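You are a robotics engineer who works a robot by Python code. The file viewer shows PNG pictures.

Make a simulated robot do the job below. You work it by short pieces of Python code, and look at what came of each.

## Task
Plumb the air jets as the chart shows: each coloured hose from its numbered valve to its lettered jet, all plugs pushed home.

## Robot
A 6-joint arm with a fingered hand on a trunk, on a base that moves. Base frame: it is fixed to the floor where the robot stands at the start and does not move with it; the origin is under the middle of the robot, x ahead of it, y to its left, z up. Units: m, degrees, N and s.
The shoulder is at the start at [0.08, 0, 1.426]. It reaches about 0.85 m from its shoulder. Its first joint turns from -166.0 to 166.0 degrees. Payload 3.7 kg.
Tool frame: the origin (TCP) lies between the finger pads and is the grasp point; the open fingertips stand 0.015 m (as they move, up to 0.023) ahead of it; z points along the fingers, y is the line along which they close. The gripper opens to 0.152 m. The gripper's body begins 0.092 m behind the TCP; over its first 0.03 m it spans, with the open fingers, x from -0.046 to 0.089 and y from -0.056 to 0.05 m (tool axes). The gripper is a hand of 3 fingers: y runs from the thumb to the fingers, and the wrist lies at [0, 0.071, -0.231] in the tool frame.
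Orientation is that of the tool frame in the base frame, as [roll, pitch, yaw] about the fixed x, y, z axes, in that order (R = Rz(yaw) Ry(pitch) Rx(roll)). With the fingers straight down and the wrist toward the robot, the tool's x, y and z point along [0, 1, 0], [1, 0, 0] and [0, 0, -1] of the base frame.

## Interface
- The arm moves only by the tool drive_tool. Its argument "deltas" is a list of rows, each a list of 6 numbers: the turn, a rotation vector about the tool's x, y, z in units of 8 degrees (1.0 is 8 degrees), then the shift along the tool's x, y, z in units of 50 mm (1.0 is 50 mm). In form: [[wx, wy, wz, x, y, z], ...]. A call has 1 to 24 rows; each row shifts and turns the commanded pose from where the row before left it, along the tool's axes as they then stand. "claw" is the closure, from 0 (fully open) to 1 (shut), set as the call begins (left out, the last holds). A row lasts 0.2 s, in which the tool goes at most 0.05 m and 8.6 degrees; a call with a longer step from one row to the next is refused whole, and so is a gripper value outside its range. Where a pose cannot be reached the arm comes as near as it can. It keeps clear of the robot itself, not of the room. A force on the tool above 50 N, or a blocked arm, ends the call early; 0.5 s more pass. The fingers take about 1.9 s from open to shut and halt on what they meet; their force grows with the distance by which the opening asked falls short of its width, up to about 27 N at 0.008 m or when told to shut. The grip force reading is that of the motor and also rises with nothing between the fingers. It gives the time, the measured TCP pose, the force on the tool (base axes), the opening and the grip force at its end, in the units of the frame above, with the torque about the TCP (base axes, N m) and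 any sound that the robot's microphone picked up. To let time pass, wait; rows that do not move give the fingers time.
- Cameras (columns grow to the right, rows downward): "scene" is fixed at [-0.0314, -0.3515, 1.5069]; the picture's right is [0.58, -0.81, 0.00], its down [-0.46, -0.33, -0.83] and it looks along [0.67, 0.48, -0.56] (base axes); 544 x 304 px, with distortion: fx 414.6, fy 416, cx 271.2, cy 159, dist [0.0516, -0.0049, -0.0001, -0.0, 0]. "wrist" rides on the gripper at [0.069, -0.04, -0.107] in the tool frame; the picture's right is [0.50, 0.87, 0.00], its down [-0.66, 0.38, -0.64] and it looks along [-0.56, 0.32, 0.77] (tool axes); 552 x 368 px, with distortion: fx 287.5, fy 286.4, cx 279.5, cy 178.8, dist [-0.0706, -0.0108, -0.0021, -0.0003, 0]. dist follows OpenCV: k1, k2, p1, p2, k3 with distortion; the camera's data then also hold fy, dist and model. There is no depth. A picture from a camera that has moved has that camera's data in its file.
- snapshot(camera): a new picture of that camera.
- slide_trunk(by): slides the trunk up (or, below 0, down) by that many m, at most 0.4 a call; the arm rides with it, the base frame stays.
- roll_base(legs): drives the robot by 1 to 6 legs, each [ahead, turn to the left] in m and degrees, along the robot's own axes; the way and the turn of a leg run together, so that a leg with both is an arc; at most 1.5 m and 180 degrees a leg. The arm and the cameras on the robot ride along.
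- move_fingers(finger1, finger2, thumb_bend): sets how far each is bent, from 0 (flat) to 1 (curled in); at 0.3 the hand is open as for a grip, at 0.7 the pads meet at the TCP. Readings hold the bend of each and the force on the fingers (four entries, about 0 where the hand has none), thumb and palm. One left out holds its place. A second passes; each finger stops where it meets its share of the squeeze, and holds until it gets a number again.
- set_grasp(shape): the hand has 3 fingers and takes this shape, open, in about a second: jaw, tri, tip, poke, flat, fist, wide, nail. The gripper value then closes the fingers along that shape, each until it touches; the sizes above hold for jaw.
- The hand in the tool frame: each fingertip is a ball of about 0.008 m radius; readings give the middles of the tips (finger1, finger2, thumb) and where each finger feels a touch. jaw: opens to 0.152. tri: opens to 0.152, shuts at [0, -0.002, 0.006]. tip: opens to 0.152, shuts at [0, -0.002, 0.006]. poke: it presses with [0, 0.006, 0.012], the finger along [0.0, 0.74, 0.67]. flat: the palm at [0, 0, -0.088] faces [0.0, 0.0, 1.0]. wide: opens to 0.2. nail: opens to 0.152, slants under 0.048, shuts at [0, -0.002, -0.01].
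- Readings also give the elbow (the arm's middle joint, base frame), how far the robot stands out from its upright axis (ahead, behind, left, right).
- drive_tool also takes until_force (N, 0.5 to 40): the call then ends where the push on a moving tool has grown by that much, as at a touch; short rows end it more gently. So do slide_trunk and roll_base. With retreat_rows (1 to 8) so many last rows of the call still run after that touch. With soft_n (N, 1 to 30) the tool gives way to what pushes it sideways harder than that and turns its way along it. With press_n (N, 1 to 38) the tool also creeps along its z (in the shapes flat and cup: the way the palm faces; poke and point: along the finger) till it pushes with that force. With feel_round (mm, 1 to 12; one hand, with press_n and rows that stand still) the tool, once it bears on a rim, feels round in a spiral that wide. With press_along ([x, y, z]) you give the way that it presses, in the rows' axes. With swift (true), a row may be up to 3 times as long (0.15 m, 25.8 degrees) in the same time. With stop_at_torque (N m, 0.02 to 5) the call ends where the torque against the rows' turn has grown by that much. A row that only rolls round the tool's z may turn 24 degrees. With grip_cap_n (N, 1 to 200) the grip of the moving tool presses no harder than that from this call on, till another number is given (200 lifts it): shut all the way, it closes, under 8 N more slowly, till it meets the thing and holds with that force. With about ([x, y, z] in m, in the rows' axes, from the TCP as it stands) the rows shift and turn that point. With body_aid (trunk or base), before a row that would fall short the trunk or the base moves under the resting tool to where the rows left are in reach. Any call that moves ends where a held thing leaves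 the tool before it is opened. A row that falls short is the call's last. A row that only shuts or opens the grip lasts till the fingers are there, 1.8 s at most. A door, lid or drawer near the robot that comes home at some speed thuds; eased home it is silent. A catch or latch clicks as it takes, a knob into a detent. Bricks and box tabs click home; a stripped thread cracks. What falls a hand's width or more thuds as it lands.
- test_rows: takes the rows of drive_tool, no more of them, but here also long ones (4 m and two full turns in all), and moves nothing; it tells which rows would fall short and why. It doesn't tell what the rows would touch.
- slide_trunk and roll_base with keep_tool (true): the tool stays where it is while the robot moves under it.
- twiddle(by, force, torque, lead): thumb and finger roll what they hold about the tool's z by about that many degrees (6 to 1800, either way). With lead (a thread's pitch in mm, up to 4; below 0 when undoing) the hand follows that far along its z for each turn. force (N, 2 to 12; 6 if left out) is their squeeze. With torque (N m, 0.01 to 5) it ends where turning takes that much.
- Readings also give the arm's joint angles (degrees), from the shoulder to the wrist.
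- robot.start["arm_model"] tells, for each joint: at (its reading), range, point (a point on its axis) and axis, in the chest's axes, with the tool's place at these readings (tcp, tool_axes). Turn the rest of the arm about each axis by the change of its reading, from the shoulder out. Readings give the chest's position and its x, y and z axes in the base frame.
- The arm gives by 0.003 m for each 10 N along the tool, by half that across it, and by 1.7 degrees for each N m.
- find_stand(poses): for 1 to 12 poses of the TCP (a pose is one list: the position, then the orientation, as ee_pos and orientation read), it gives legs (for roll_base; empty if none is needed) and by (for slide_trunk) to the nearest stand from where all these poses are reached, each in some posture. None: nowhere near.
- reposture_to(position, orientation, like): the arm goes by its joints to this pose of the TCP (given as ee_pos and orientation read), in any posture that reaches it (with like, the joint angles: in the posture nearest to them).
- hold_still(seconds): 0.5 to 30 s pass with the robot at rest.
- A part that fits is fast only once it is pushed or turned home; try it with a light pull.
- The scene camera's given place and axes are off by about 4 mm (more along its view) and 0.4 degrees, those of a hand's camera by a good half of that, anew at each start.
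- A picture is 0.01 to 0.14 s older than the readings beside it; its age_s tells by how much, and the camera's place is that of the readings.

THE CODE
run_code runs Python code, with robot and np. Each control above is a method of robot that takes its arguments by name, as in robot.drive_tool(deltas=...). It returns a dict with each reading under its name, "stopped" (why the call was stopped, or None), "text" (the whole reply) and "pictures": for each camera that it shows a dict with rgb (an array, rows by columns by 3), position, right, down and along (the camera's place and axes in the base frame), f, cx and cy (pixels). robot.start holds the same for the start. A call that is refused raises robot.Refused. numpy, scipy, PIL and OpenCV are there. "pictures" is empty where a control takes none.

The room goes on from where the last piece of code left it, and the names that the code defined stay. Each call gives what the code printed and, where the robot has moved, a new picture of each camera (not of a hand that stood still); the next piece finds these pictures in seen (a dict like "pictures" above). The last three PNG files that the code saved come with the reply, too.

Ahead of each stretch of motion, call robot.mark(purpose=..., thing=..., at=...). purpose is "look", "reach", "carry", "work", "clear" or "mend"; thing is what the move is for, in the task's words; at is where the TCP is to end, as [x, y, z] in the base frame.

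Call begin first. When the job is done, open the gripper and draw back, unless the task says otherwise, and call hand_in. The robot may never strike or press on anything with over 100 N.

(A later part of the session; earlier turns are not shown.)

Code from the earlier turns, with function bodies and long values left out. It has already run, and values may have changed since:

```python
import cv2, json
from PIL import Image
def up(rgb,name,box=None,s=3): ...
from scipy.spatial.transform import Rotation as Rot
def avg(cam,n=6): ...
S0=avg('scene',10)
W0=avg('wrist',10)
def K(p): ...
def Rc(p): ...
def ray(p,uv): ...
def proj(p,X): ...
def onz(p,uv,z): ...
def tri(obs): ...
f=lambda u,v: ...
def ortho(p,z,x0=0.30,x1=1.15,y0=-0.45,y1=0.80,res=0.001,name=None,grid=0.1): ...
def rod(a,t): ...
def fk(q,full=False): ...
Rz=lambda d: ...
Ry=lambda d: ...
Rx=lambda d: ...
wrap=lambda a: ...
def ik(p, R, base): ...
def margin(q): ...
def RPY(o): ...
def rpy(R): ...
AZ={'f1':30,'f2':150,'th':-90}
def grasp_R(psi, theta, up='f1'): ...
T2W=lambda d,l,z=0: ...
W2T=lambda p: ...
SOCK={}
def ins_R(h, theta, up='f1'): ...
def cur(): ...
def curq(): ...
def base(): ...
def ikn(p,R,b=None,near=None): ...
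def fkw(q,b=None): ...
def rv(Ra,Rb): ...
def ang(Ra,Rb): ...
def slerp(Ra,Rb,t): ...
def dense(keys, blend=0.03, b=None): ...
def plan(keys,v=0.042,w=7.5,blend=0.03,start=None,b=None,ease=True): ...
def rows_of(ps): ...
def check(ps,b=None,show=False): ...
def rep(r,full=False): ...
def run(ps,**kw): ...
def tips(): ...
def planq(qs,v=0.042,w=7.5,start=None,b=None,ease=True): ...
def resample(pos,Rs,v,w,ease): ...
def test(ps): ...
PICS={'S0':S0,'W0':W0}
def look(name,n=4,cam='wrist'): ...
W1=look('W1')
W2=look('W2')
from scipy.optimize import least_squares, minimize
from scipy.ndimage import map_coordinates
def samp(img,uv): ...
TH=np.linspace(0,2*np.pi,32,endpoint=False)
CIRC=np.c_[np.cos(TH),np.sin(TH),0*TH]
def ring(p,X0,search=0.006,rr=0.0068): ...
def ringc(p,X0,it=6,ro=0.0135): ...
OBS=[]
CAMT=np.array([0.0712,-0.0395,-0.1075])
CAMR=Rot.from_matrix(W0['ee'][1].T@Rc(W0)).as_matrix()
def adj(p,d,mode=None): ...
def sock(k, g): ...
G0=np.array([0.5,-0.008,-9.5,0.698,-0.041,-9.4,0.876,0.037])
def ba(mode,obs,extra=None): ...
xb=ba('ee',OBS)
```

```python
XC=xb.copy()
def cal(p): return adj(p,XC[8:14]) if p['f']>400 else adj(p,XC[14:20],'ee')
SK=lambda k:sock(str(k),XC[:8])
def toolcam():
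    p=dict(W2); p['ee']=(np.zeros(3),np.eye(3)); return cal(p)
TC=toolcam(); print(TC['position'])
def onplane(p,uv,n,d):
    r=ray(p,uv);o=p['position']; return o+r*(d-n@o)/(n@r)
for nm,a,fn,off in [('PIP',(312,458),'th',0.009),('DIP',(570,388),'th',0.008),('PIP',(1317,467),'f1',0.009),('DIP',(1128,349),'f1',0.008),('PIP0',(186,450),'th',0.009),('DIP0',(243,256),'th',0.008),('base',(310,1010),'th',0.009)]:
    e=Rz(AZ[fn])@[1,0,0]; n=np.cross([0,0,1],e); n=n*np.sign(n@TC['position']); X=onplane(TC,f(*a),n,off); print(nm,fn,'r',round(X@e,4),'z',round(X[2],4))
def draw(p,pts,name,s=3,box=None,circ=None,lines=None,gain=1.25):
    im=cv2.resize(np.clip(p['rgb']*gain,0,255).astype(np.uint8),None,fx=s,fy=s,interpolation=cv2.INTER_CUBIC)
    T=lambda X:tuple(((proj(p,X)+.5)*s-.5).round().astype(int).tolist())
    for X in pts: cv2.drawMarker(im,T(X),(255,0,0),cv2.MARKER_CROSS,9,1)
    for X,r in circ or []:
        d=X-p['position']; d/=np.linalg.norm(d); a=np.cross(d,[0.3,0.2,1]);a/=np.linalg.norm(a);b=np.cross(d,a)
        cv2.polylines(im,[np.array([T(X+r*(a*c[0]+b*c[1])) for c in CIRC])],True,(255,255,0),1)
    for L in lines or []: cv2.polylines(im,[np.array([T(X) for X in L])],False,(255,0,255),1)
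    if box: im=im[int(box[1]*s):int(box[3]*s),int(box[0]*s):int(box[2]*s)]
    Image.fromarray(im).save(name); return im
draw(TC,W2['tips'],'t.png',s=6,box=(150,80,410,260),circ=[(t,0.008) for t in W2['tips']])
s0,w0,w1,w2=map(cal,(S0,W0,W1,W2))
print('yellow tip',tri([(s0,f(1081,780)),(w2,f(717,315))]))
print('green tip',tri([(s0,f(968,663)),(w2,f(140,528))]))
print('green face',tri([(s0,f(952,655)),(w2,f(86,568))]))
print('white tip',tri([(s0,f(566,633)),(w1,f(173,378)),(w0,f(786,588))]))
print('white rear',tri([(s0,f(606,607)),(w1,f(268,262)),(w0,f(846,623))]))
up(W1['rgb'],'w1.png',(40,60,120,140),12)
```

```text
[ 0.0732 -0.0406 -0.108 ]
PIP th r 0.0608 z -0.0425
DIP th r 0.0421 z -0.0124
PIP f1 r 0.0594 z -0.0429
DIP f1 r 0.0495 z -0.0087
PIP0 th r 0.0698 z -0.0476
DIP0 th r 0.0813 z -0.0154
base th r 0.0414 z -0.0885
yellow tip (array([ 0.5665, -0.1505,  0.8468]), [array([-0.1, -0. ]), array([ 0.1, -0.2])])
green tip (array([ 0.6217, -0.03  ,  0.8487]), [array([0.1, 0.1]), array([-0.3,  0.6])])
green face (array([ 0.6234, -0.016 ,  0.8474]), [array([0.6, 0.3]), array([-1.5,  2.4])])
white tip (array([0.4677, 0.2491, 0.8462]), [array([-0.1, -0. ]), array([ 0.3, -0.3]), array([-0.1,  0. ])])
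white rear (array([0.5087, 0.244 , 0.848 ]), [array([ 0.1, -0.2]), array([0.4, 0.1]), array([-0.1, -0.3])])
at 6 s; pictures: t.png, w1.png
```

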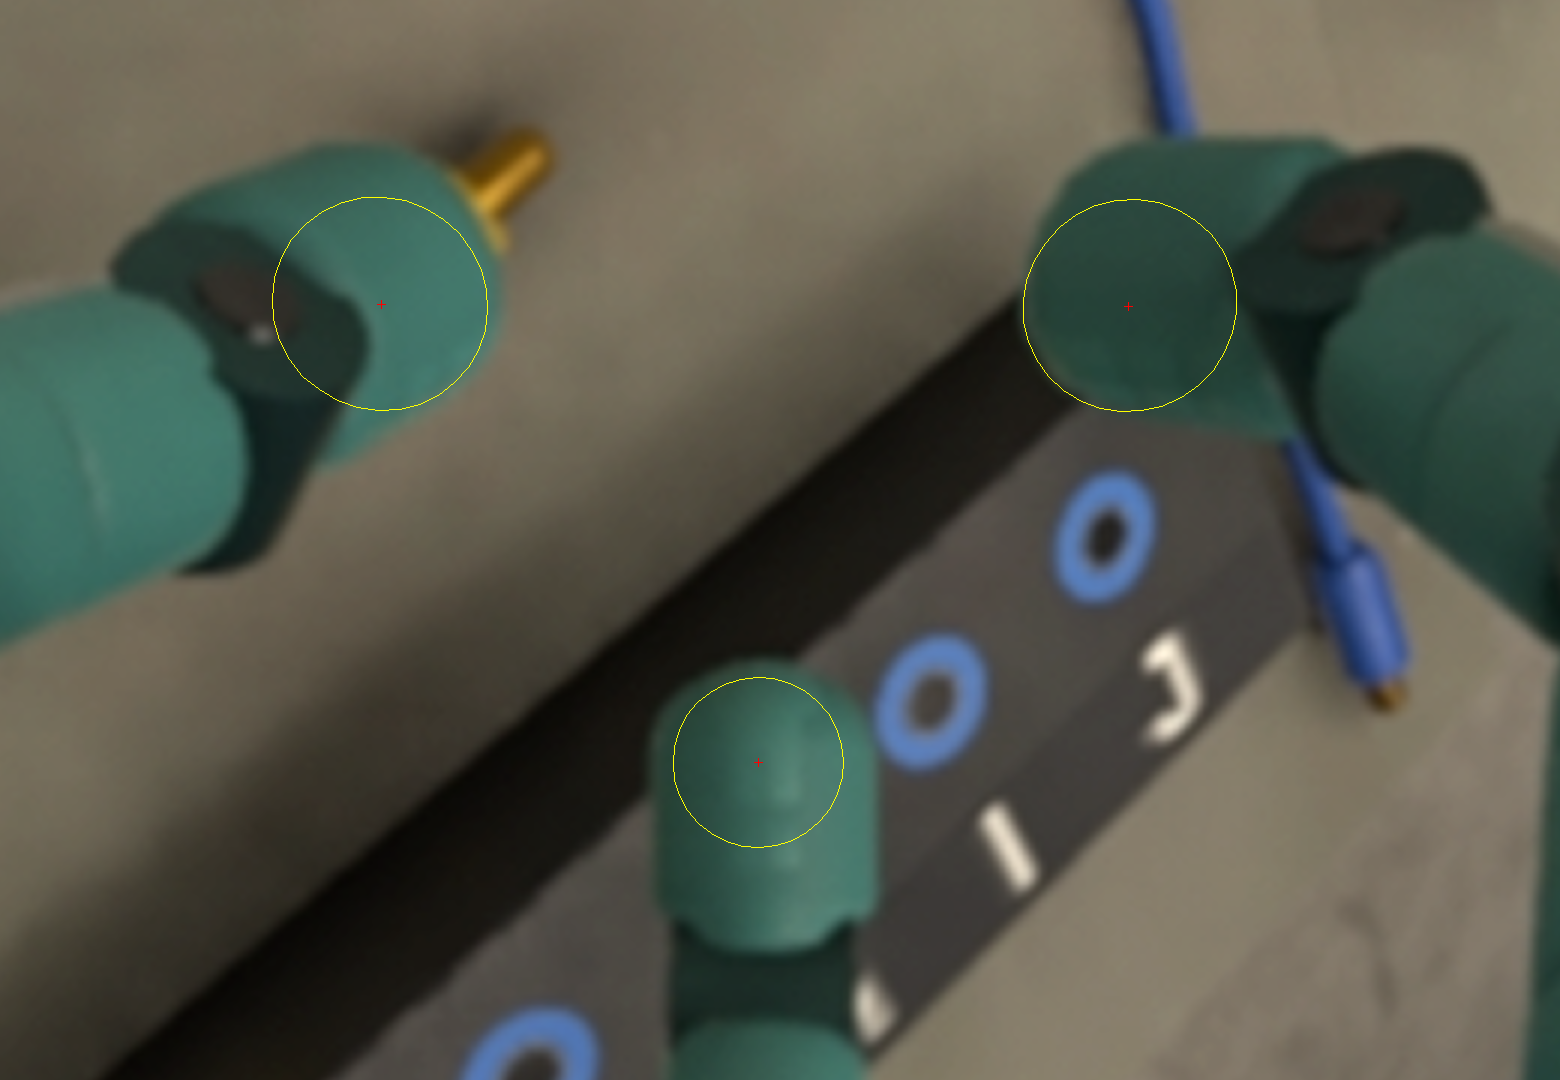

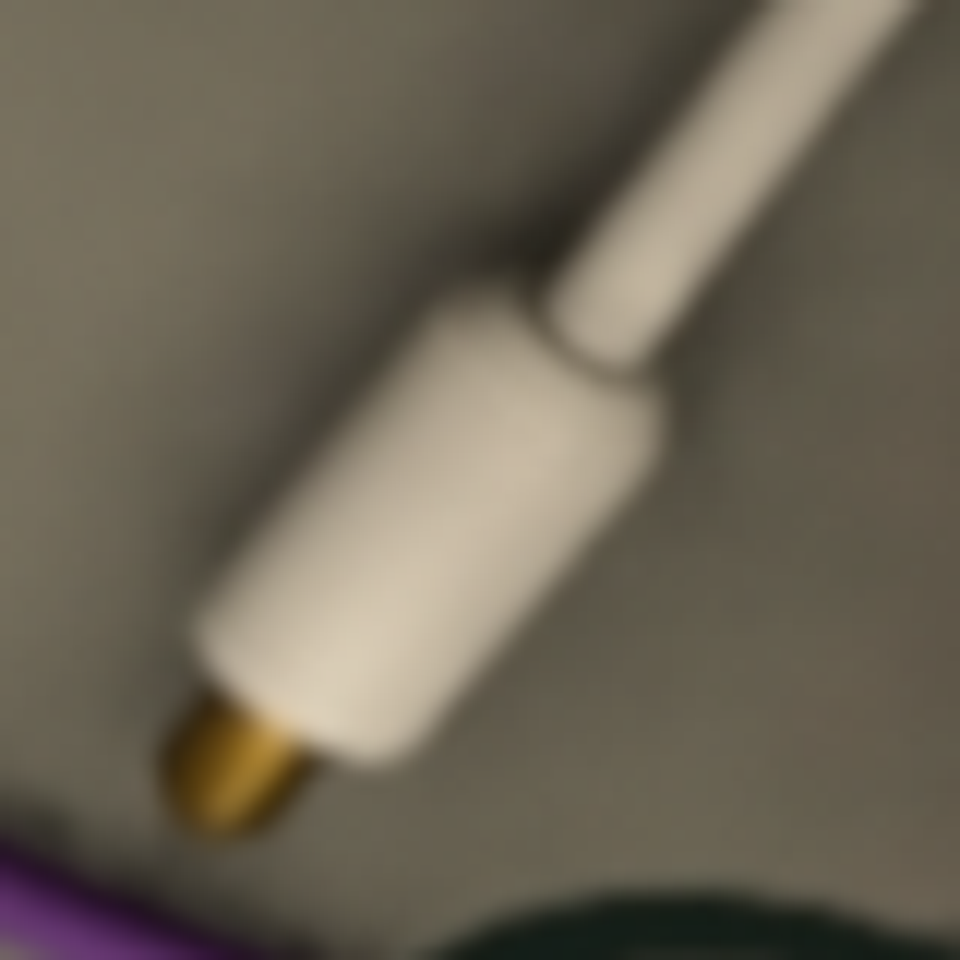

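```python
from scipy.spatial import ConvexHull
DIM=dict(lb=0.014,rb=0.0033,L=0.030,R=0.007,ch=0.004)
def basis(a):
    e=np.cross(a,[0.31,0.23,0.92]); e/=np.linalg.norm(e); return e,np.cross(a,e)
def plug_hulls(p,F,a,D=None):
    # F: centre of the body's front face, a: unit axis toward the tip
    D=D or DIM; e1,e2=basis(a); C=np.outer(CIRC[:,0],e1)+np.outer(CIRC[:,1],e2)
    body=np.vstack([F+a*s+C*r for s,r in((0,D['R']-0.0005),(-0.0006,D['R']),(-D['L']+D['ch'],D['R']),(-D['L'],0.0042))])
    br=np.vstack([F+a*s+C*r for s,r in((0,D['rb']),(D['lb']-0.002,D['rb']),(D['lb'],D['rb']-0.0013))])
    out=[]
    for P in(body,br):
        uv=proj(p,P); out.append(uv[ConvexHull(uv).vertices])
    return out
def contour(h,n):
    h=np.vstack([h,h[:1]]); l=np.r_[0,np.cumsum(np.linalg.norm(np.diff(h,axis=0),axis=1))]; t=(np.arange(n)+.5)/n*l[-1]
    g=lambda t:np.c_[np.interp(t%l[-1],l,h[:,0]),np.interp(t%l[-1],l,h[:,1])]
    T=g(t+0.3)-g(t-0.3); T/=np.linalg.norm(T,axis=1)[:,None]; return g(t),np.c_[T[:,1],-T[:,0]],l[-1]
def inside(h,P):
    E=np.roll(h,-1,0)-h; N=np.c_[E[:,1],-E[:,0]]; N/=np.linalg.norm(N,axis=1)[:,None]
    return ((P[:,None]-h[None])*N[None]).sum(2).max(1)
def edge_score(p,F,a,D=None,d=0.8,mask=None):
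    hb,ht=plug_hulls(p,F,a,D); img=p.setdefault('sq',np.sqrt(p['rgb'].astype(float))); sc=0
    for h,n,w,o in((hb,90,1.0,None),(ht,40,0.5,hb)):
        P,N,l=contour(h,n); g=np.linalg.norm(samp(img,P-N*d)-samp(img,P+N*d),axis=1); wt=np.ones(n)
        if o is not None: wt=np.clip(inside(o,P)/1.0,0,1)
        if mask is not None: wt=wt*map_coordinates(mask,[P[:,1],P[:,0]],order=1,mode='nearest')
        sc+=w*(np.sqrt(g+0.05)*wt).sum()/(wt.sum()+3)
    return sc
def adir(psi,el=0): return np.array([np.cos(np.radians(psi))*np.cos(np.radians(el)),np.sin(np.radians(psi))*np.cos(np.radians(el)),np.sin(np.radians(el))])
def nm(fun,x0,step,it=600):
    x0=np.array(x0,float); step=np.array(step,float)
    r=minimize(lambda u:fun(x0+u*step),np.zeros(len(x0)),method='Nelder-Mead',options=dict(maxfev=it,xatol=0.01,fatol=1e-5,initial_simplex=np.vstack([np.zeros(len(x0)),np.eye(len(x0))])))
    return x0+r.x*step,r.fun
def show_plug(p,F,a,s=10,half=40,D=None,extra=None,gain=1.3):
    c=proj(p,F-a*0.008); x0,y0=int(c[0]-half),int(c[1]-half)
    pad=np.pad(p['rgb'],((200,200),(200,200),(0,0))); x0=np.clip(x0,-199,600);y0=np.clip(y0,-199,400)
    im=pad[y0+200:y0+200+2*half,x0+200:x0+200+2*half]
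    im=cv2.resize(np.clip(im*gain,0,255).astype(np.uint8),None,fx=s,fy=s,interpolation=cv2.INTER_CUBIC)
    T=lambda uv:((uv-[x0,y0]+.5)*s-.5).round().astype(np.int32)
    for h in plug_hulls(p,F,a,D): cv2.polylines(im,[T(h)],True,(0,255,255),1)
    for L in extra or []: cv2.polylines(im,[T(proj(p,np.array(L)))],False,(255,0,255),1)
    return im
def cat(ims,name):
    H=max(i.shape[0] for i in ims); Image.fromarray(np.hstack([np.pad(i,((0,H-i.shape[0]),(0,4),(0,0))) for i in ims])).save(name)
ZP=0.847
mk=lambda x:dict(lb=x[0],rb=x[1],L=x[2],R=x[3],ch=x[4])
def fun(x):
    D=mk(x[:5]); Fw=np.array([x[5],x[6],x[11]]); Fy=np.array([x[8],x[9],x[11]]); Fg=np.array([x[12],x[13],x[11]])
    return -(2*edge_score(w1,Fw,adir(x[7]),D)+edge_score(s0,Fw,adir(x[7]),D)+edge_score(w0,Fw,adir(x[7]),D)+edge_score(s0,Fy,adir(x[10]),D)+edge_score(s0,Fg,adir(x[14]),D)+edge_score(w2,Fg,adir(x[14]),D))
x=[.014,.0033,.03,.007,.004,0.481,0.2475,173,0.567,-0.137,-92,0.847,0.6235,-0.016,-97]
for i in range(3): x,v=nm(fun,x,[.001,.0004,.001,.0005,.001,.001,.001,2,.001,.001,2,.001,.001,.001,2],900); print(x,v)
D=mk(x[:5]); Fw=np.array([x[5],x[6],x[11]]); Fy=np.array([x[8],x[9],x[11]]); Fg=np.array([x[12],x[13],x[11]])
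cat([show_plug(w1,Fw,adir(x[7]),7,36,D),show_plug(w2,Fg,adir(x[14]),7,36,D),show_plug(w2,Fy,adir(x[10]),7,36,D)],'a.png')
cat([show_plug(s0,Fw,adir(x[7]),14,18,D),show_plug(s0,Fg,adir(x[14]),14,18,D),show_plug(s0,Fy,adir(x[10]),14,18,D)],'b.png')
```

```text
[   0.0138    0.0017    0.0271    0.0068    0.0077    0.4792    0.248   172.7479    0.5667   -0.1367  -95.8428    0.8481    0.6238   -0.0154
 -100.5839] -17.340418685821337
[   0.0135    0.0017    0.0271    0.0067    0.004     0.4789    0.2479  172.7977    0.5665   -0.1369  -94.8221    0.848     0.6237   -0.0154
 -100.6041] -17.469897910419178
[   0.0133    0.0017    0.0272    0.0066    0.0039    0.4788    0.248   172.7444    0.5666   -0.137   -95.1302    0.848     0.6237   -0.0156
 -100.2266] -17.4774005813983
at 6 s; pictures: a.png, b.png
```

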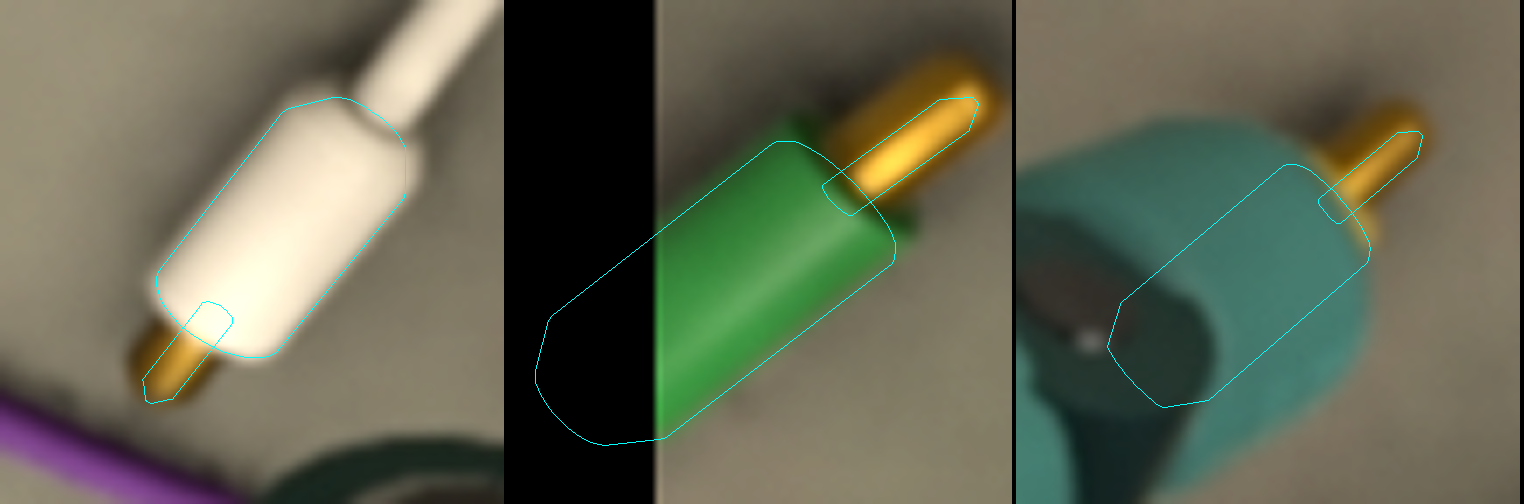

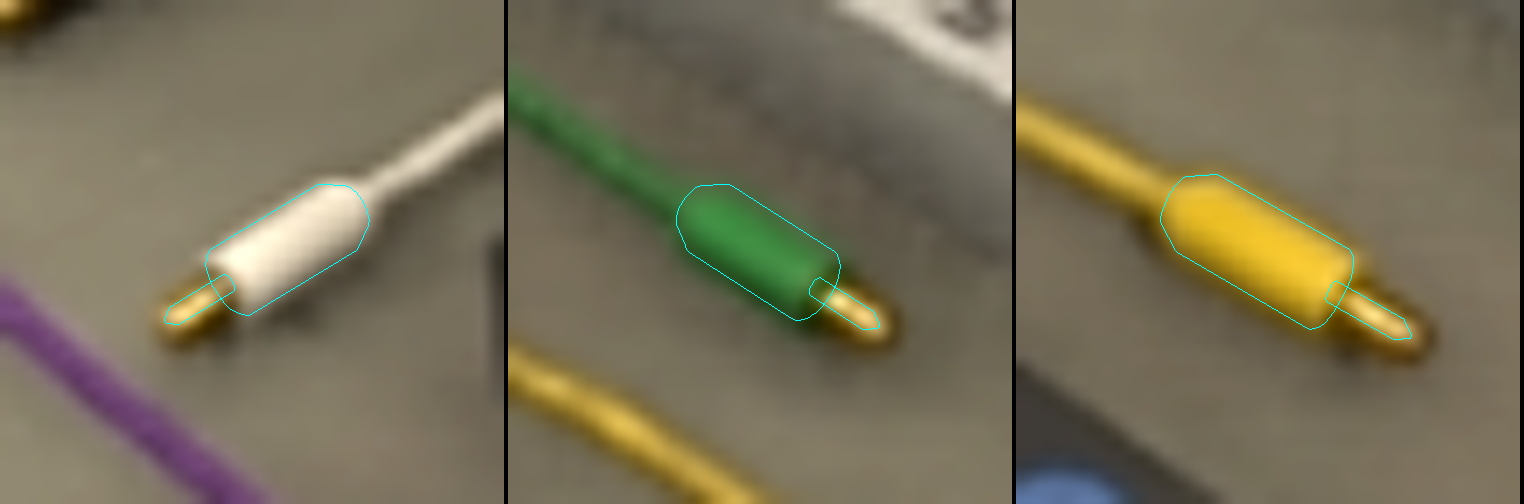

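```python
DIM.update(lb=0.0145,rb=0.0037,L=0.028,R=0.007,ch=0.0035)
def feat(p):
    if 'ft' not in p:
        I=p['rgb'].astype(float)+12; l=np.log(I); m=l.mean(2,keepdims=True); p['ft']=np.concatenate([(l-m)*6,m*2.0],2); p['fc']=np.concatenate([(l-m)*6,m*0.3],2)
    return p['ft'],p['fc']
def samp(img,uv):
    return cv2.remap(img.astype(np.float32) if img.dtype!=np.float32 else img,uv[:,:1].astype(np.float32),uv[:,1:].astype(np.float32),cv2.INTER_LINEAR,borderMode=cv2.BORDER_REPLICATE)[:,0].astype(float)
def edge_score(p,F,a,D=None,d=0.9,mask=None):
    hb,ht=plug_hulls(p,F,a,D); sc=0
    if 'ft' not in p: feat(p); p['ft']=p['ft'].astype(np.float32); p['fc']=p['fc'].astype(np.float32)
    if mask is None: mask=p.get('mask')
    for h,n,w,o,img in((hb,100,1.0,None,p['ft']),(ht,50,0.6,hb,p['fc'])):
        P,N,l=contour(h,n); g=np.linalg.norm(samp(img,P-N*d)-samp(img,P+N*d),axis=1); wt=np.ones(n)
        if o is not None: wt=np.clip(inside(o,P)/1.0,0,1)
        if mask is not None: wt=wt*map_coordinates(mask,[P[:,1],P[:,0]],order=1,mode='constant')
        sc+=w*(np.sqrt(g+0.05)*wt).sum()/(wt.sum()+4)
    return sc
def fit_flat(cams,F,psi,z=None,wts=None):
    z=z or ZP; wts=wts or [1]*len(cams)
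    fun=lambda x:-sum(w*edge_score(c,np.array([x[0],x[1],z]),adir(x[2])) for c,w in zip(cams,wts))
    best=min((nm(fun,[F[0]+dx,F[1]+dy,psi],[.0015,.0015,4],200) for dx,dy in((0,0),(.002,0),(-.002,0),(0,.002),(0,-.002))),key=lambda t:t[1])
    x=best[0]; return np.array([x[0],x[1],z]),x[2],-best[1]
ZP=0.8475
Fy,psy,_=fit_flat([s0],Fy,-95); print(Fy,psy)
def rclaw(r): return (0.0845-r)/0.0762
def pinch_pose(F,psi,theta=50,back=0.019,up='f1',dz=0.001):
    R=grasp_R(psi,theta,up); G=F-adir(psi)*back+[0,0,dz]; off=Rz(AZ[up])@np.array([-0.00865,0,0.0057])
    return G-R@off,R
pg,Rg=pinch_pose(Fy,psy); print(pg)
pre=pg+np.array([0,0,0.02])-adir(psy)*0.006
ps=plan([(pre,Rg)]); print(check(ps)); r=run(ps,claw=rclaw(0.024)); print(pre,rpy(Rg)); print(tips())
W3=look('W3'); S3=look('S3',cam='scene'); w3,s3=cal(W3),cal(S3)
cat([show_plug(w3,Fy,adir(psy),6,70),show_plug(s3,Fy,adir(psy),10,42)],'a.png')
```

```text
[ 0.5661 -0.1399  0.8475] -95.61777551095602
[ 0.5677 -0.124   0.8584]
rows 2 margin 19 maxstep 10 minJ6 54 end [ -1.  26.  59. -23. -54. 153.]
t 6.5 pos [0.5676, -0.1173, 0.8781] ori [157.0, -34.3, -58.4] F [0.1, 0.7, 0.1] w 0.0316 gf 0.0 chz 1.426 stop None ["joints allow a turn about the tool's z of: [10.0, -70.0]"]
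[ 0.5682 -0.118   0.8784] [157.2395 -33.8258 -58.6133]
(array([[ 0.0184,  0.0091,  0.0048],
       [-0.0181,  0.0102,  0.0049],
       [ 0.    , -0.0232,  0.0056]]), array([[ 0.5671, -0.136 ,  0.8878],
       [ 0.5503, -0.1107,  0.8675],
       [ 0.5881, -0.1141,  0.8664]]))
at 6 s; pictures: scene, wrist, a.png
```

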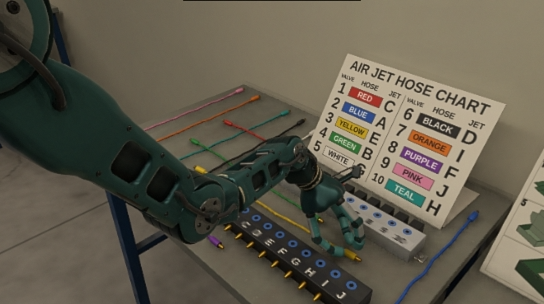

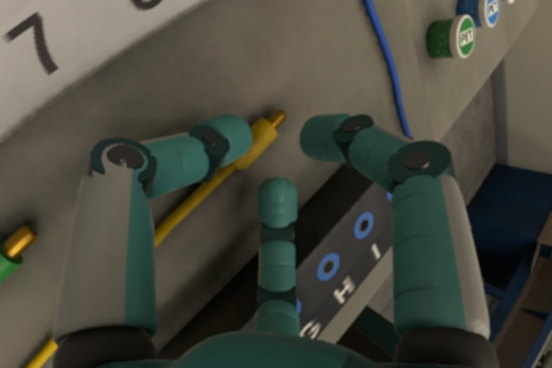

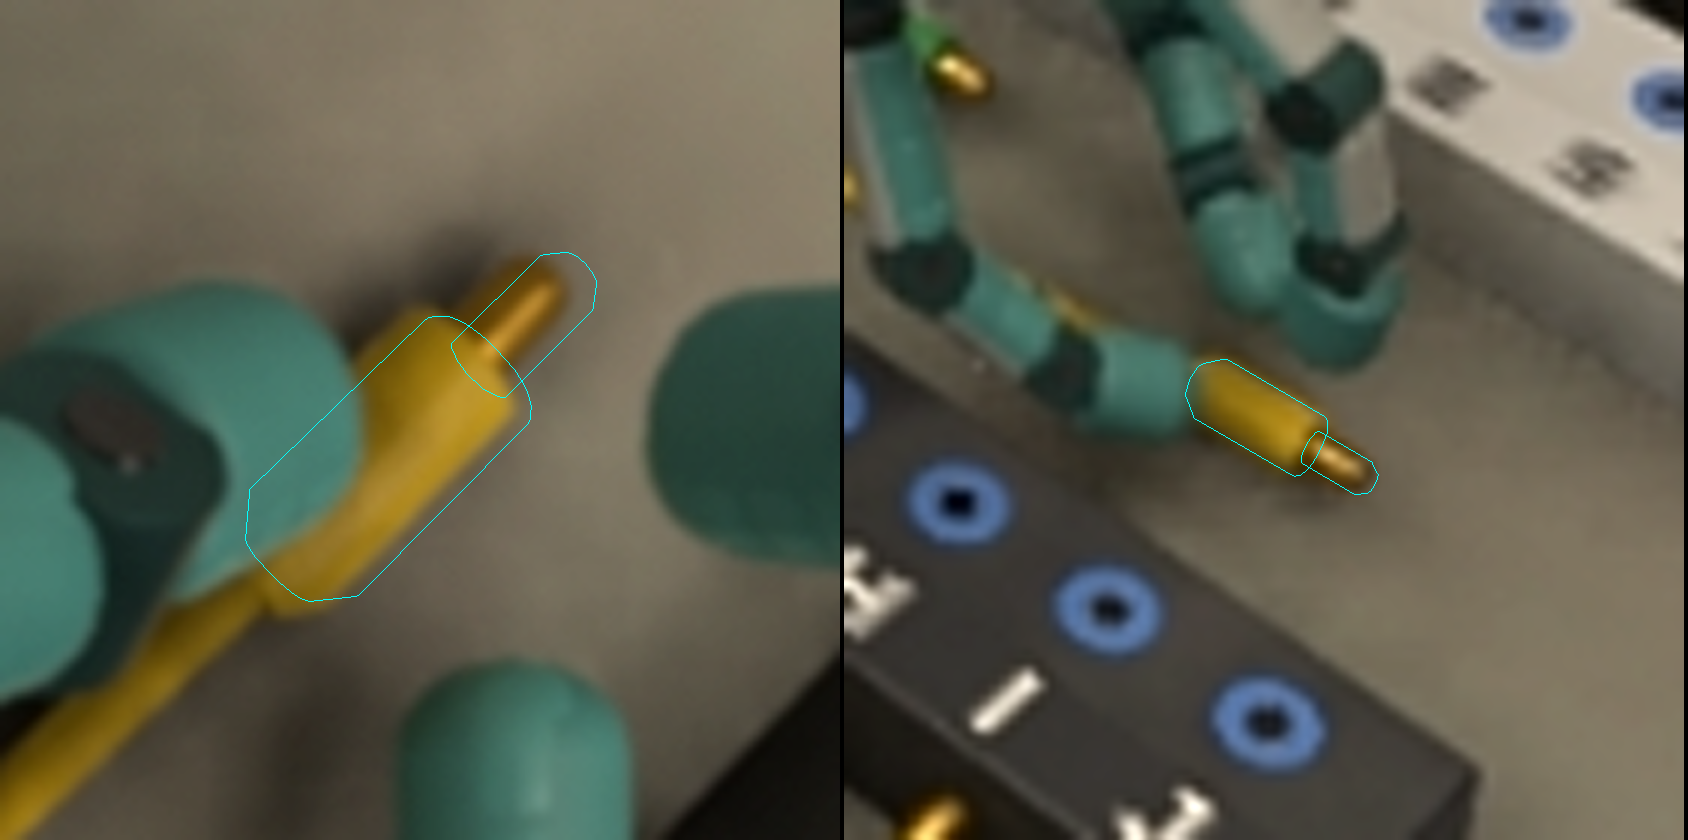

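```python
def finger_mask(p,grow=0.0):
    # 1 where no finger hides the picture (teal or dark-teal pixels near the finger model are hidden)
    m=np.ones(p['rgb'].shape[:2],np.float32); pe,Re=p['ee']
    for t,fn in zip(p['tips'],('f1','f2','th')):
        if p['f']<400 and fn=='f2': continue
        e=Rz(AZ[fn])@[1,0,0]; r=np.hypot(t[0],t[1])
        chain=[t,e*(r+0.014)+[0,0,-0.011],e*(0.053+0.22*r)+[0,0,-0.042],e*0.04+[0,0,-0.09]]
        for a,b in zip(chain[:-1],chain[1:]):
            for u in np.linspace(0,1,10):
                X=pe+Re@(a+(b-a)*u); d=(X-p['position'])@p['along']; c=proj(p,X)
                cv2.circle(m,(int(round(c[0])),int(round(c[1]))),int(round(p['f']*(0.0108+grow)/d)),0,-1)
    return m
w3['mask']=finger_mask(w3)
F3,ps3,sc=fit_flat([w3],Fy,psy); print(F3,ps3,sc)
fun=lambda x:-(edge_score(w3,x[:3],adir(x[3]))+edge_score(s0,x[:3],adir(x[3])))
x,v=nm(fun,list(F3)+[ps3],[.001,.001,.001,2]); print(x,v)
pe,Re=w3['ee']
im=draw(w3,[],'t.png',s=5,box=(150,80,410,260),circ=[(pe+Re@t,0.008) for t in W3['tips']])
cat([show_plug(w3,F3,adir(ps3),6,70),(w3['rgb']*(0.5+0.5*w3['mask'][...,None])).astype(np.uint8)],'a.png')
for k in 'HI':
    uv,s,d=ringc(w3,SK(k)); print(k,d); OBS.append(('W3',k,uv))
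print(W3['position']-(pe+Re@CAMT))
```

```text
[ 0.5683 -0.1372  0.8475] -96.11885918501724 2.0419047529454994
[  0.5674  -0.1385   0.8459 -94.9478] -4.485368373638753
H [-1.3409  0.5208]
I [-1.222  -0.0569]
[-0.0005  0.0005 -0.0033]
at 6 s; pictures: t.png, a.png
```

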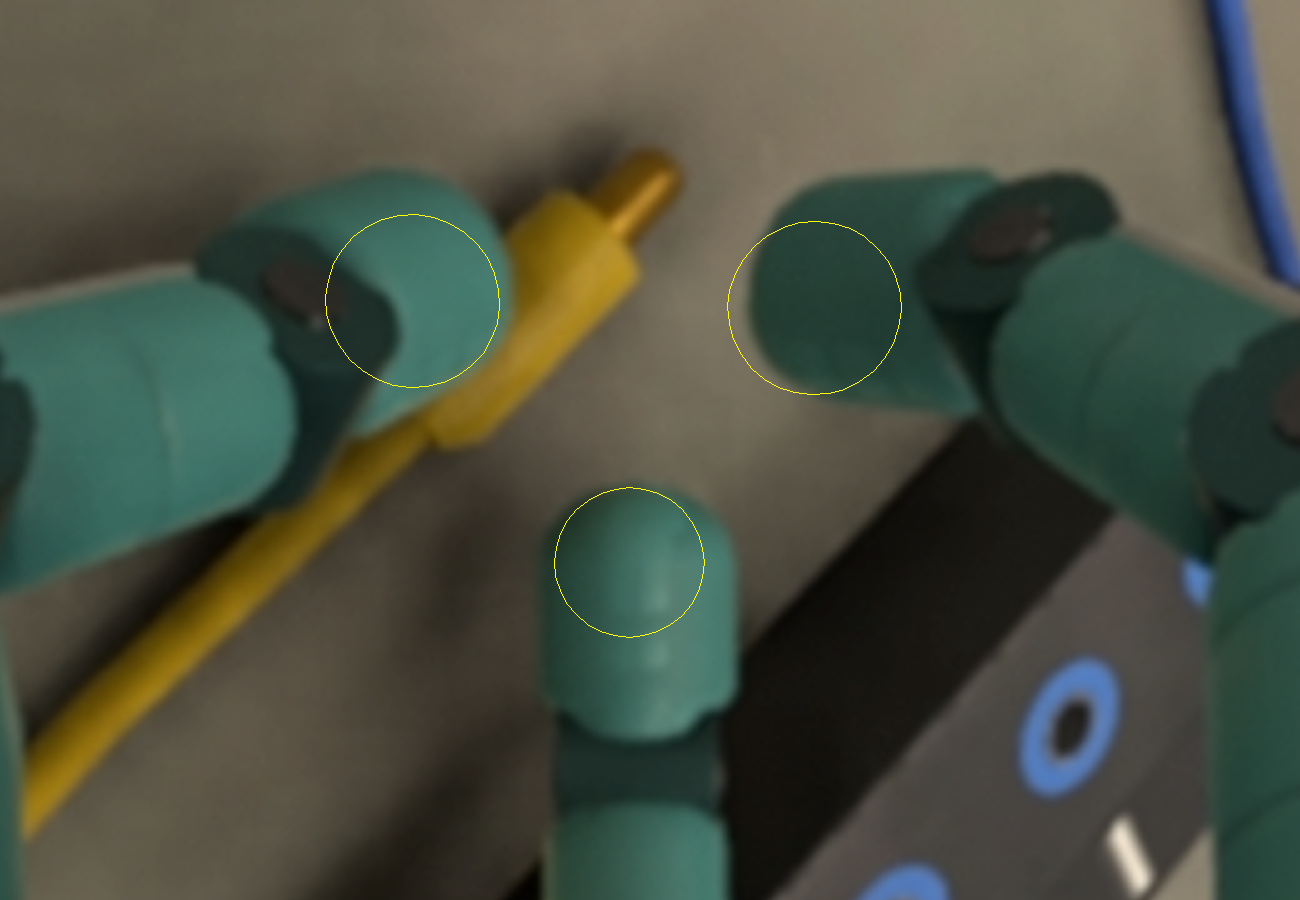

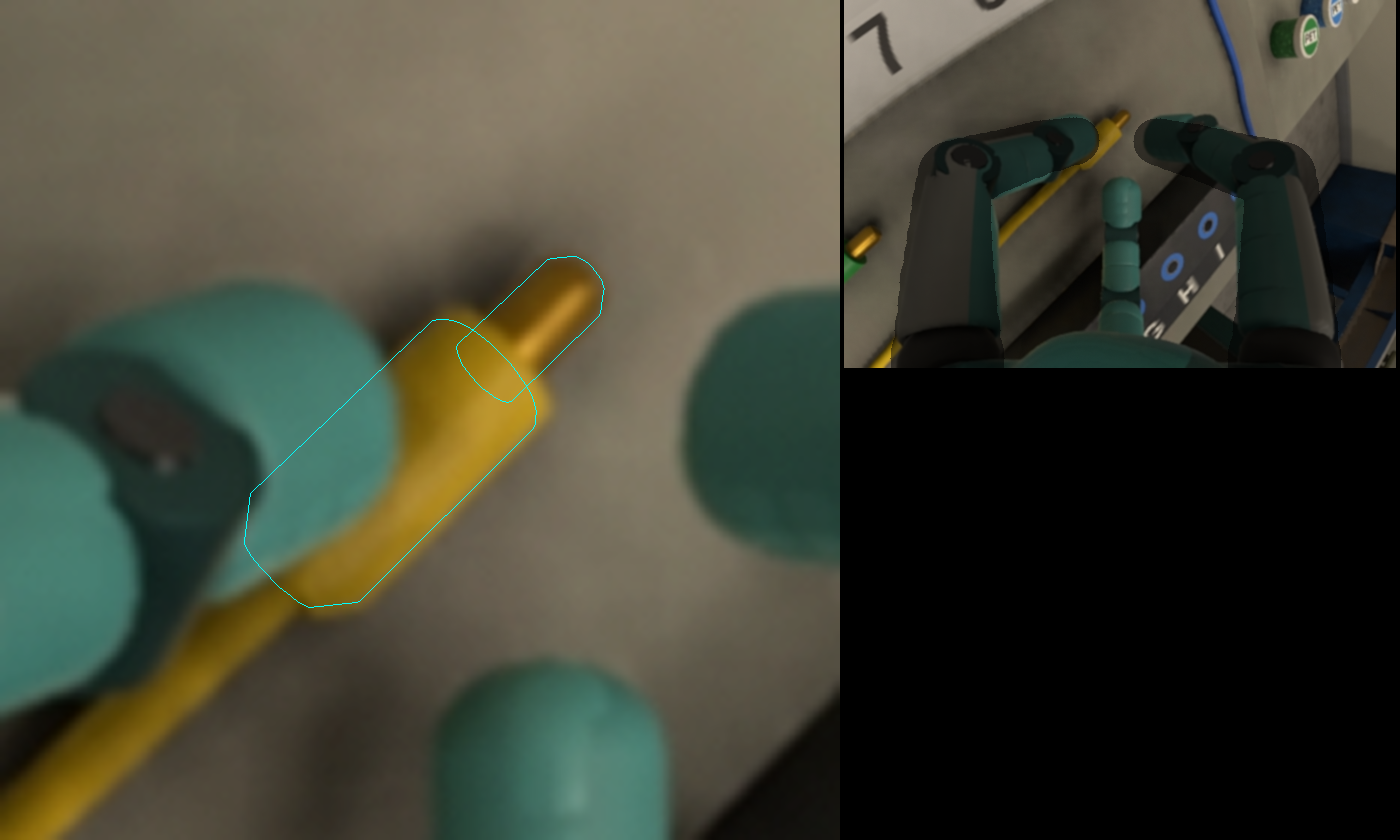

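```python
r=rep(robot.hold_still(seconds=0.5),True)
p=robot.snapshot(camera='wrist')['pictures']['wrist']; pe,Re=cur(); print(p['position'],W3['position'],pe+Re@CAMT, np.degrees(rv(Re@CAMR,Rc(p))))
w1['mask']=finger_mask(w1); w2['mask']=finger_mask(w2)
def fun(x):
    D=mk(x[:5]); Fw=np.array([x[5],x[6],ZP]); Fy=np.array([x[8],x[9],ZP]); Fg=np.array([x[11],x[12],ZP])
    return -(edge_score(w1,Fw,adir(x[7]),D)+edge_score(w3,Fy,adir(x[10]),D)+edge_score(w2,Fg,adir(x[13]),D))
x=[.014,.0037,.03,.0075,.004,0.479,0.248,173,0.5683,-0.138,-96,0.6237,-0.016,-100]
for i in range(3): x,v=nm(fun,x,[.001,.0004,.001,.0005,.001,.001,.001,2,.001,.001,2,.001,.001,2],900); print(x,v)
D=mk(x[:5])
cat([show_plug(w1,np.array([x[5],x[6],ZP]),adir(x[7]),7,36,D),show_plug(w2,np.array([x[11],x[12],ZP]),adir(x[13]),7,36,D),show_plug(w3,np.array([x[8],x[9],ZP]),adir(x[10]),7,36,D)],'a.png')
```

```text
time_s: 7.0
ee_pos: [0.5675, -0.1176, 0.8778]
orientation: [157.2, -34.1, -58.3]
force: [-0.4, -0.6, 0.3]
mean force: [-0.49, -0.4, -0.62]
wrist_torque: [-0.02, -0.01, 0.0]
grip_width: 0.03
finger_force: 0.1
shape: jaw
bend: [0.62, 0.62, 0.62]
finger forces: [0.0, 0.1, 0.1, 0.0, 0.0, 0.0]
fingertips: [[0.0207, 0.0121, 0.0061], [-0.0211, 0.0116, 0.0067], [-0.0004, -0.0237, 0.0059]]
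joint angles: [-1.3, 25.7, 0.0, 59.3, -23.0, -53.5, 152.9]
elbow: [0.2584, 0.0018, 1.1306]
trunk travel left (down, up): [-0.786, 0.054]
robot x, y, heading: [0.0019, 0.0011, 0.0]
stands out: [0.667, 0.268, 0.304, 0.304]
chest position: [0.0008, -0.0006, 1.426]
chest axes: [[1.0, 0.0, -0.0003], [0.0, 1.0, 0.0], [0.0003, 0.0, 1.0]]
[ 0.6399 -0.086   0.9837] [ 0.64   -0.0857  0.9839] [ 0.6402 -0.0868  0.9871] [-0.0312  0.1649  0.0887]
[   0.0116    0.0033    0.0307    0.0067    0.0056    0.4779    0.2482  172.0498    0.568    -0.1393  -94.4203    0.6243   -0.0149 -100.4647] -5.754214644006552
[   0.0115    0.0033    0.0305    0.0067    0.0054    0.4779    0.2482  171.8545    0.5679   -0.1394  -94.7441    0.6243   -0.0149 -100.0031] -5.76604435707352
[   0.0115    0.0033    0.0305    0.0067    0.0054    0.4779    0.2482  171.857     0.5679   -0.1394  -94.7444    0.6243   -0.0149 -100.0039] -5.7663401584245335
at 7 s; pictures: scene, wrist, a.png
```

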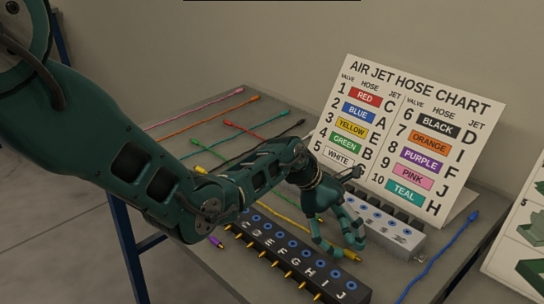

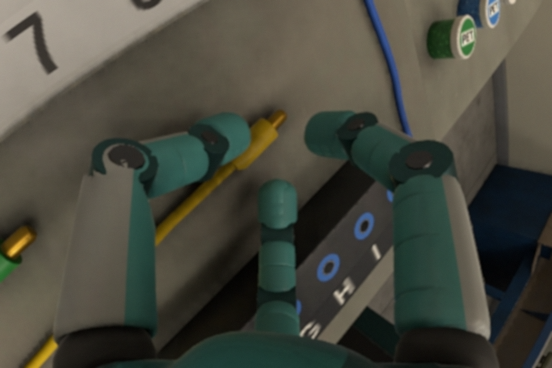

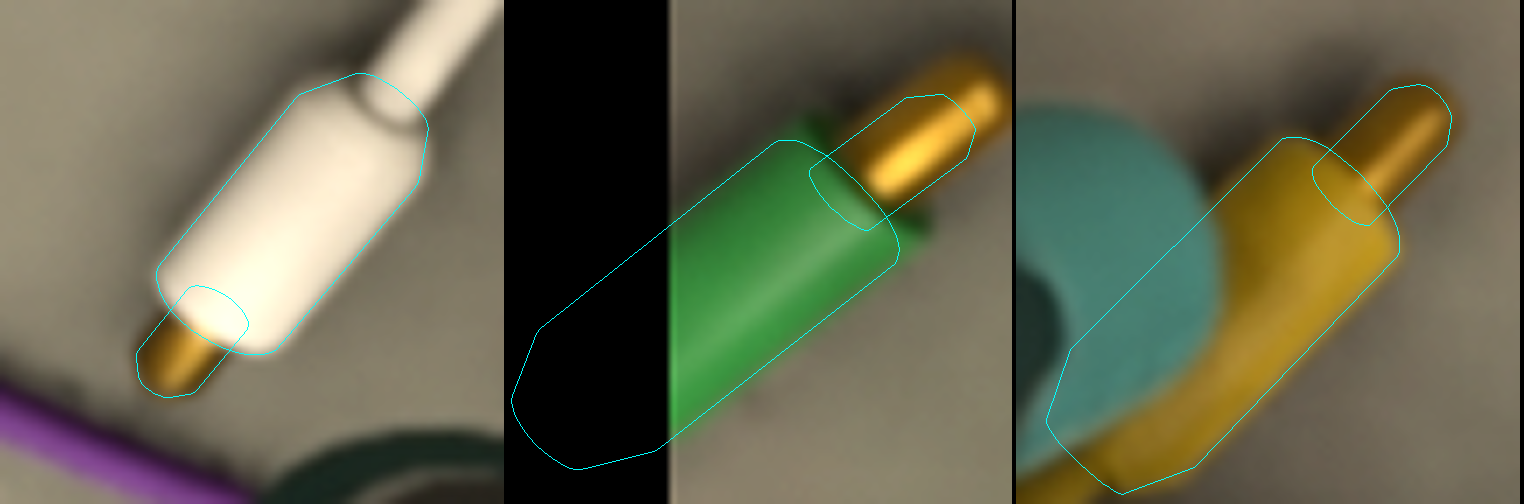

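```python
DIM.update(lb=0.013,rb=0.0035,L=0.029,R=0.007,ch=0.004); ZP=0.8465
Fy=np.array([0.5678,-0.139,ZP]); psy=-95
pg,Rg=pinch_pose(Fy,psy,back=0.020); print(pg)
ps=plan([(pg+[0,0,0.010],Rg),(pg+[0,0,-0.003],Rg)],v=0.006,blend=0.004,ease=False); print(check(ps))
r=run(ps,until_force=3); print(r['text']); print(tips()[1])
W4=look('W4'); up(W4['rgb'],'w.png',(150,80,410,260),5)
```

```text
[ 0.5693 -0.122   0.8574]
rows 5 margin 17 maxstep 2 minJ6 48 end [ -1.  27.  51. -24. -48. 155.]
t 8.7 pos [0.5704, -0.1203, 0.8628] ori [157.2, -33.7, -58.3] F [-0.3, -0.1, 0.3] w 0.0303 gf 0.0 chz 1.426 stop stopped in row 5: the force on the tool changed by as much as was asked; the commanded pose now lies on the row's line, as far along as the tool got ['touch: [-, -, [-0.0054, -0.0256, 0.016]]', "joints allow a turn about the tool's z of: [10.0, -60.0]", "stopped in row 5: the force on the tool changed by as much as was asked; the commanded pose now lies on the row's line, as far along as the tool got"]
time_s: 8.7
ee_pos: [0.5704, -0.1203, 0.8628]
orientation: [157.2, -33.7, -58.3]
force: [-0.3, -0.1, 0.3]
wrist_torque: [-0.03, -0.04, -0.05]
grip_width: 0.0303
finger_force: 0.0
shape: jaw
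bend: [0.62, 0.62, 0.62]
finger forces: [0.0, 0.0, 0.1, 0.0, 1.0, 0.0]
fingertips: [[0.0212, 0.0113, 0.0068], [-0.0211, 0.0115, 0.0059], [-0.0001, -0.0231, 0.0059]]
touch: [-, -, [-0.0054, -0.0256, 0.016]]
joint angles: [-0.6, 27.2, 0.0, 53.8, -23.3, -49.9, 153.9]
elbow: [0.2666, 0.0021, 1.1387]
joints allow a turn about the tool's z of: [10.0, -60.0]
trunk travel left (down, up): [-0.786, 0.054]
robot x, y, heading: [0.0019, 0.0011, 0.0]
stands out: [0.67, 0.268, 0.304, 0.304]
chest position: [0.0007, -0.0007, 1.426]
chest axes: [[1.0, 0.0, -0.0002], [0.0, 1.0, 0.0001], [0.0002, -0.0001, 1.0]]
stopped in row 5: the force on the tool changed by as much as was asked; the commanded pose now lies on the row's line, as far along as the tool got
[[ 0.5691 -0.1431  0.873 ]
 [ 0.5505 -0.1126  0.8503]
 [ 0.5907 -0.117   0.8508]]
at 9 s; pictures: scene, wrist, w.png
```

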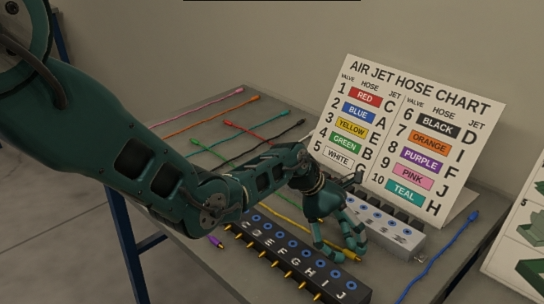

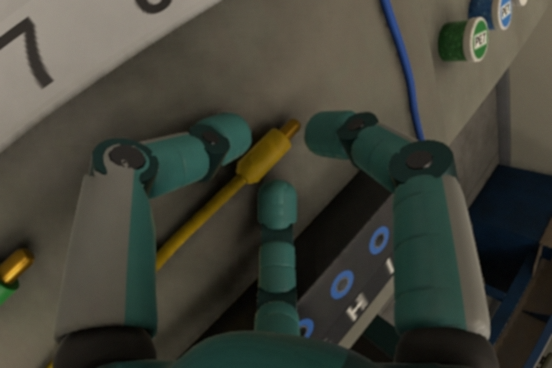

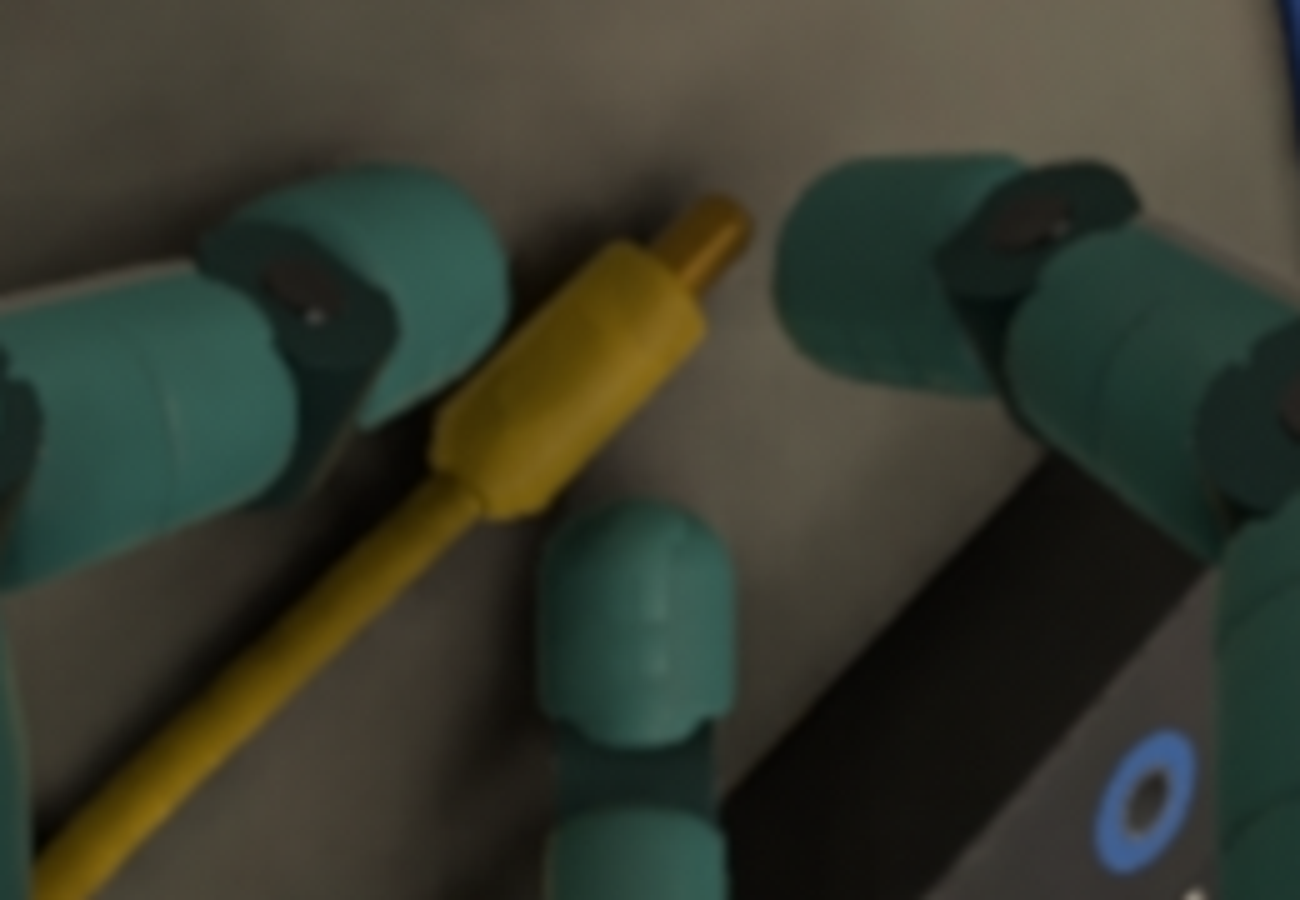

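```python
w4=cal(W4); w4['mask']=finger_mask(w4); F4,ps4,sc=fit_flat([w4],Fy,psy); print(F4,ps4,sc)
pe,Re=cur()
d=Re.T@(np.array([0,0,-0.002])+adir(psy)*0.001)/0.05
rows=[[0,0,0]+list(d/2)]*2+[[0]*6]*3
r=rep(robot.drive_tool(deltas=[[float(x) for x in q] for q in rows],claw=1.0),True); print(tips()[1])
W5=look('W5'); S5=look('S5',cam='scene'); up(W5['rgb'],'w.png',(150,80,410,260),5); up(S5['rgb'],'s.png',(290,190,390,280),10)
```

```text
[ 0.5683 -0.1374  0.8465] -93.1648427995895 2.0610998848237605
time_s: 10.1
ee_pos: [0.5682, -0.1229, 0.8609]
orientation: [157.0, -33.7, -58.2]
force: [0.0, -0.5, 0.3]
mean force: [-0.01, 0.1, 0.6]
wrist_torque: [0.0, -0.03, 0.0]
grip_width: 0.0104
finger_force: 17.7
shape: jaw
bend: [0.7, 0.66, 0.66]
finger forces: [1.6, 0.9, 0.0, 0.1, 0.9, 0.0]
fingertips: [[0.0073, 0.0036, 0.0057], [-0.013, 0.0079, 0.0061], [0.0005, -0.0162, 0.0054]]
touch: [[0.0045, 0.0022, 0.015], [-0.0113, 0.0006, 0.0079], [-0.0052, -0.0097, 0.008]]
joint angles: [-0.5, 27.4, 0.0, 53.0, -23.4, -49.3, 154.0]
elbow: [0.2703, 0.001, 1.138]
joints allow a turn about the tool's z of: [10.0, -60.0]
trunk travel left (down, up): [-0.786, 0.054]
robot x, y, heading: [0.0019, 0.0011, 0.0]
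stands out: [0.67, 0.268, 0.304, 0.304]
chest position: [0.0003, -0.0007, 1.426]
chest axes: [[1.0, 0.0, 0.0001], [0.0, 1.0, 0.0001], [-0.0001, -0.0001, 1.0]]
[[ 0.5678 -0.1328  0.8618]
 [ 0.555  -0.12    0.8516]
 [ 0.5826 -0.1218  0.8518]]
at 10 s; pictures: scene, wrist, w.png, s.png
```

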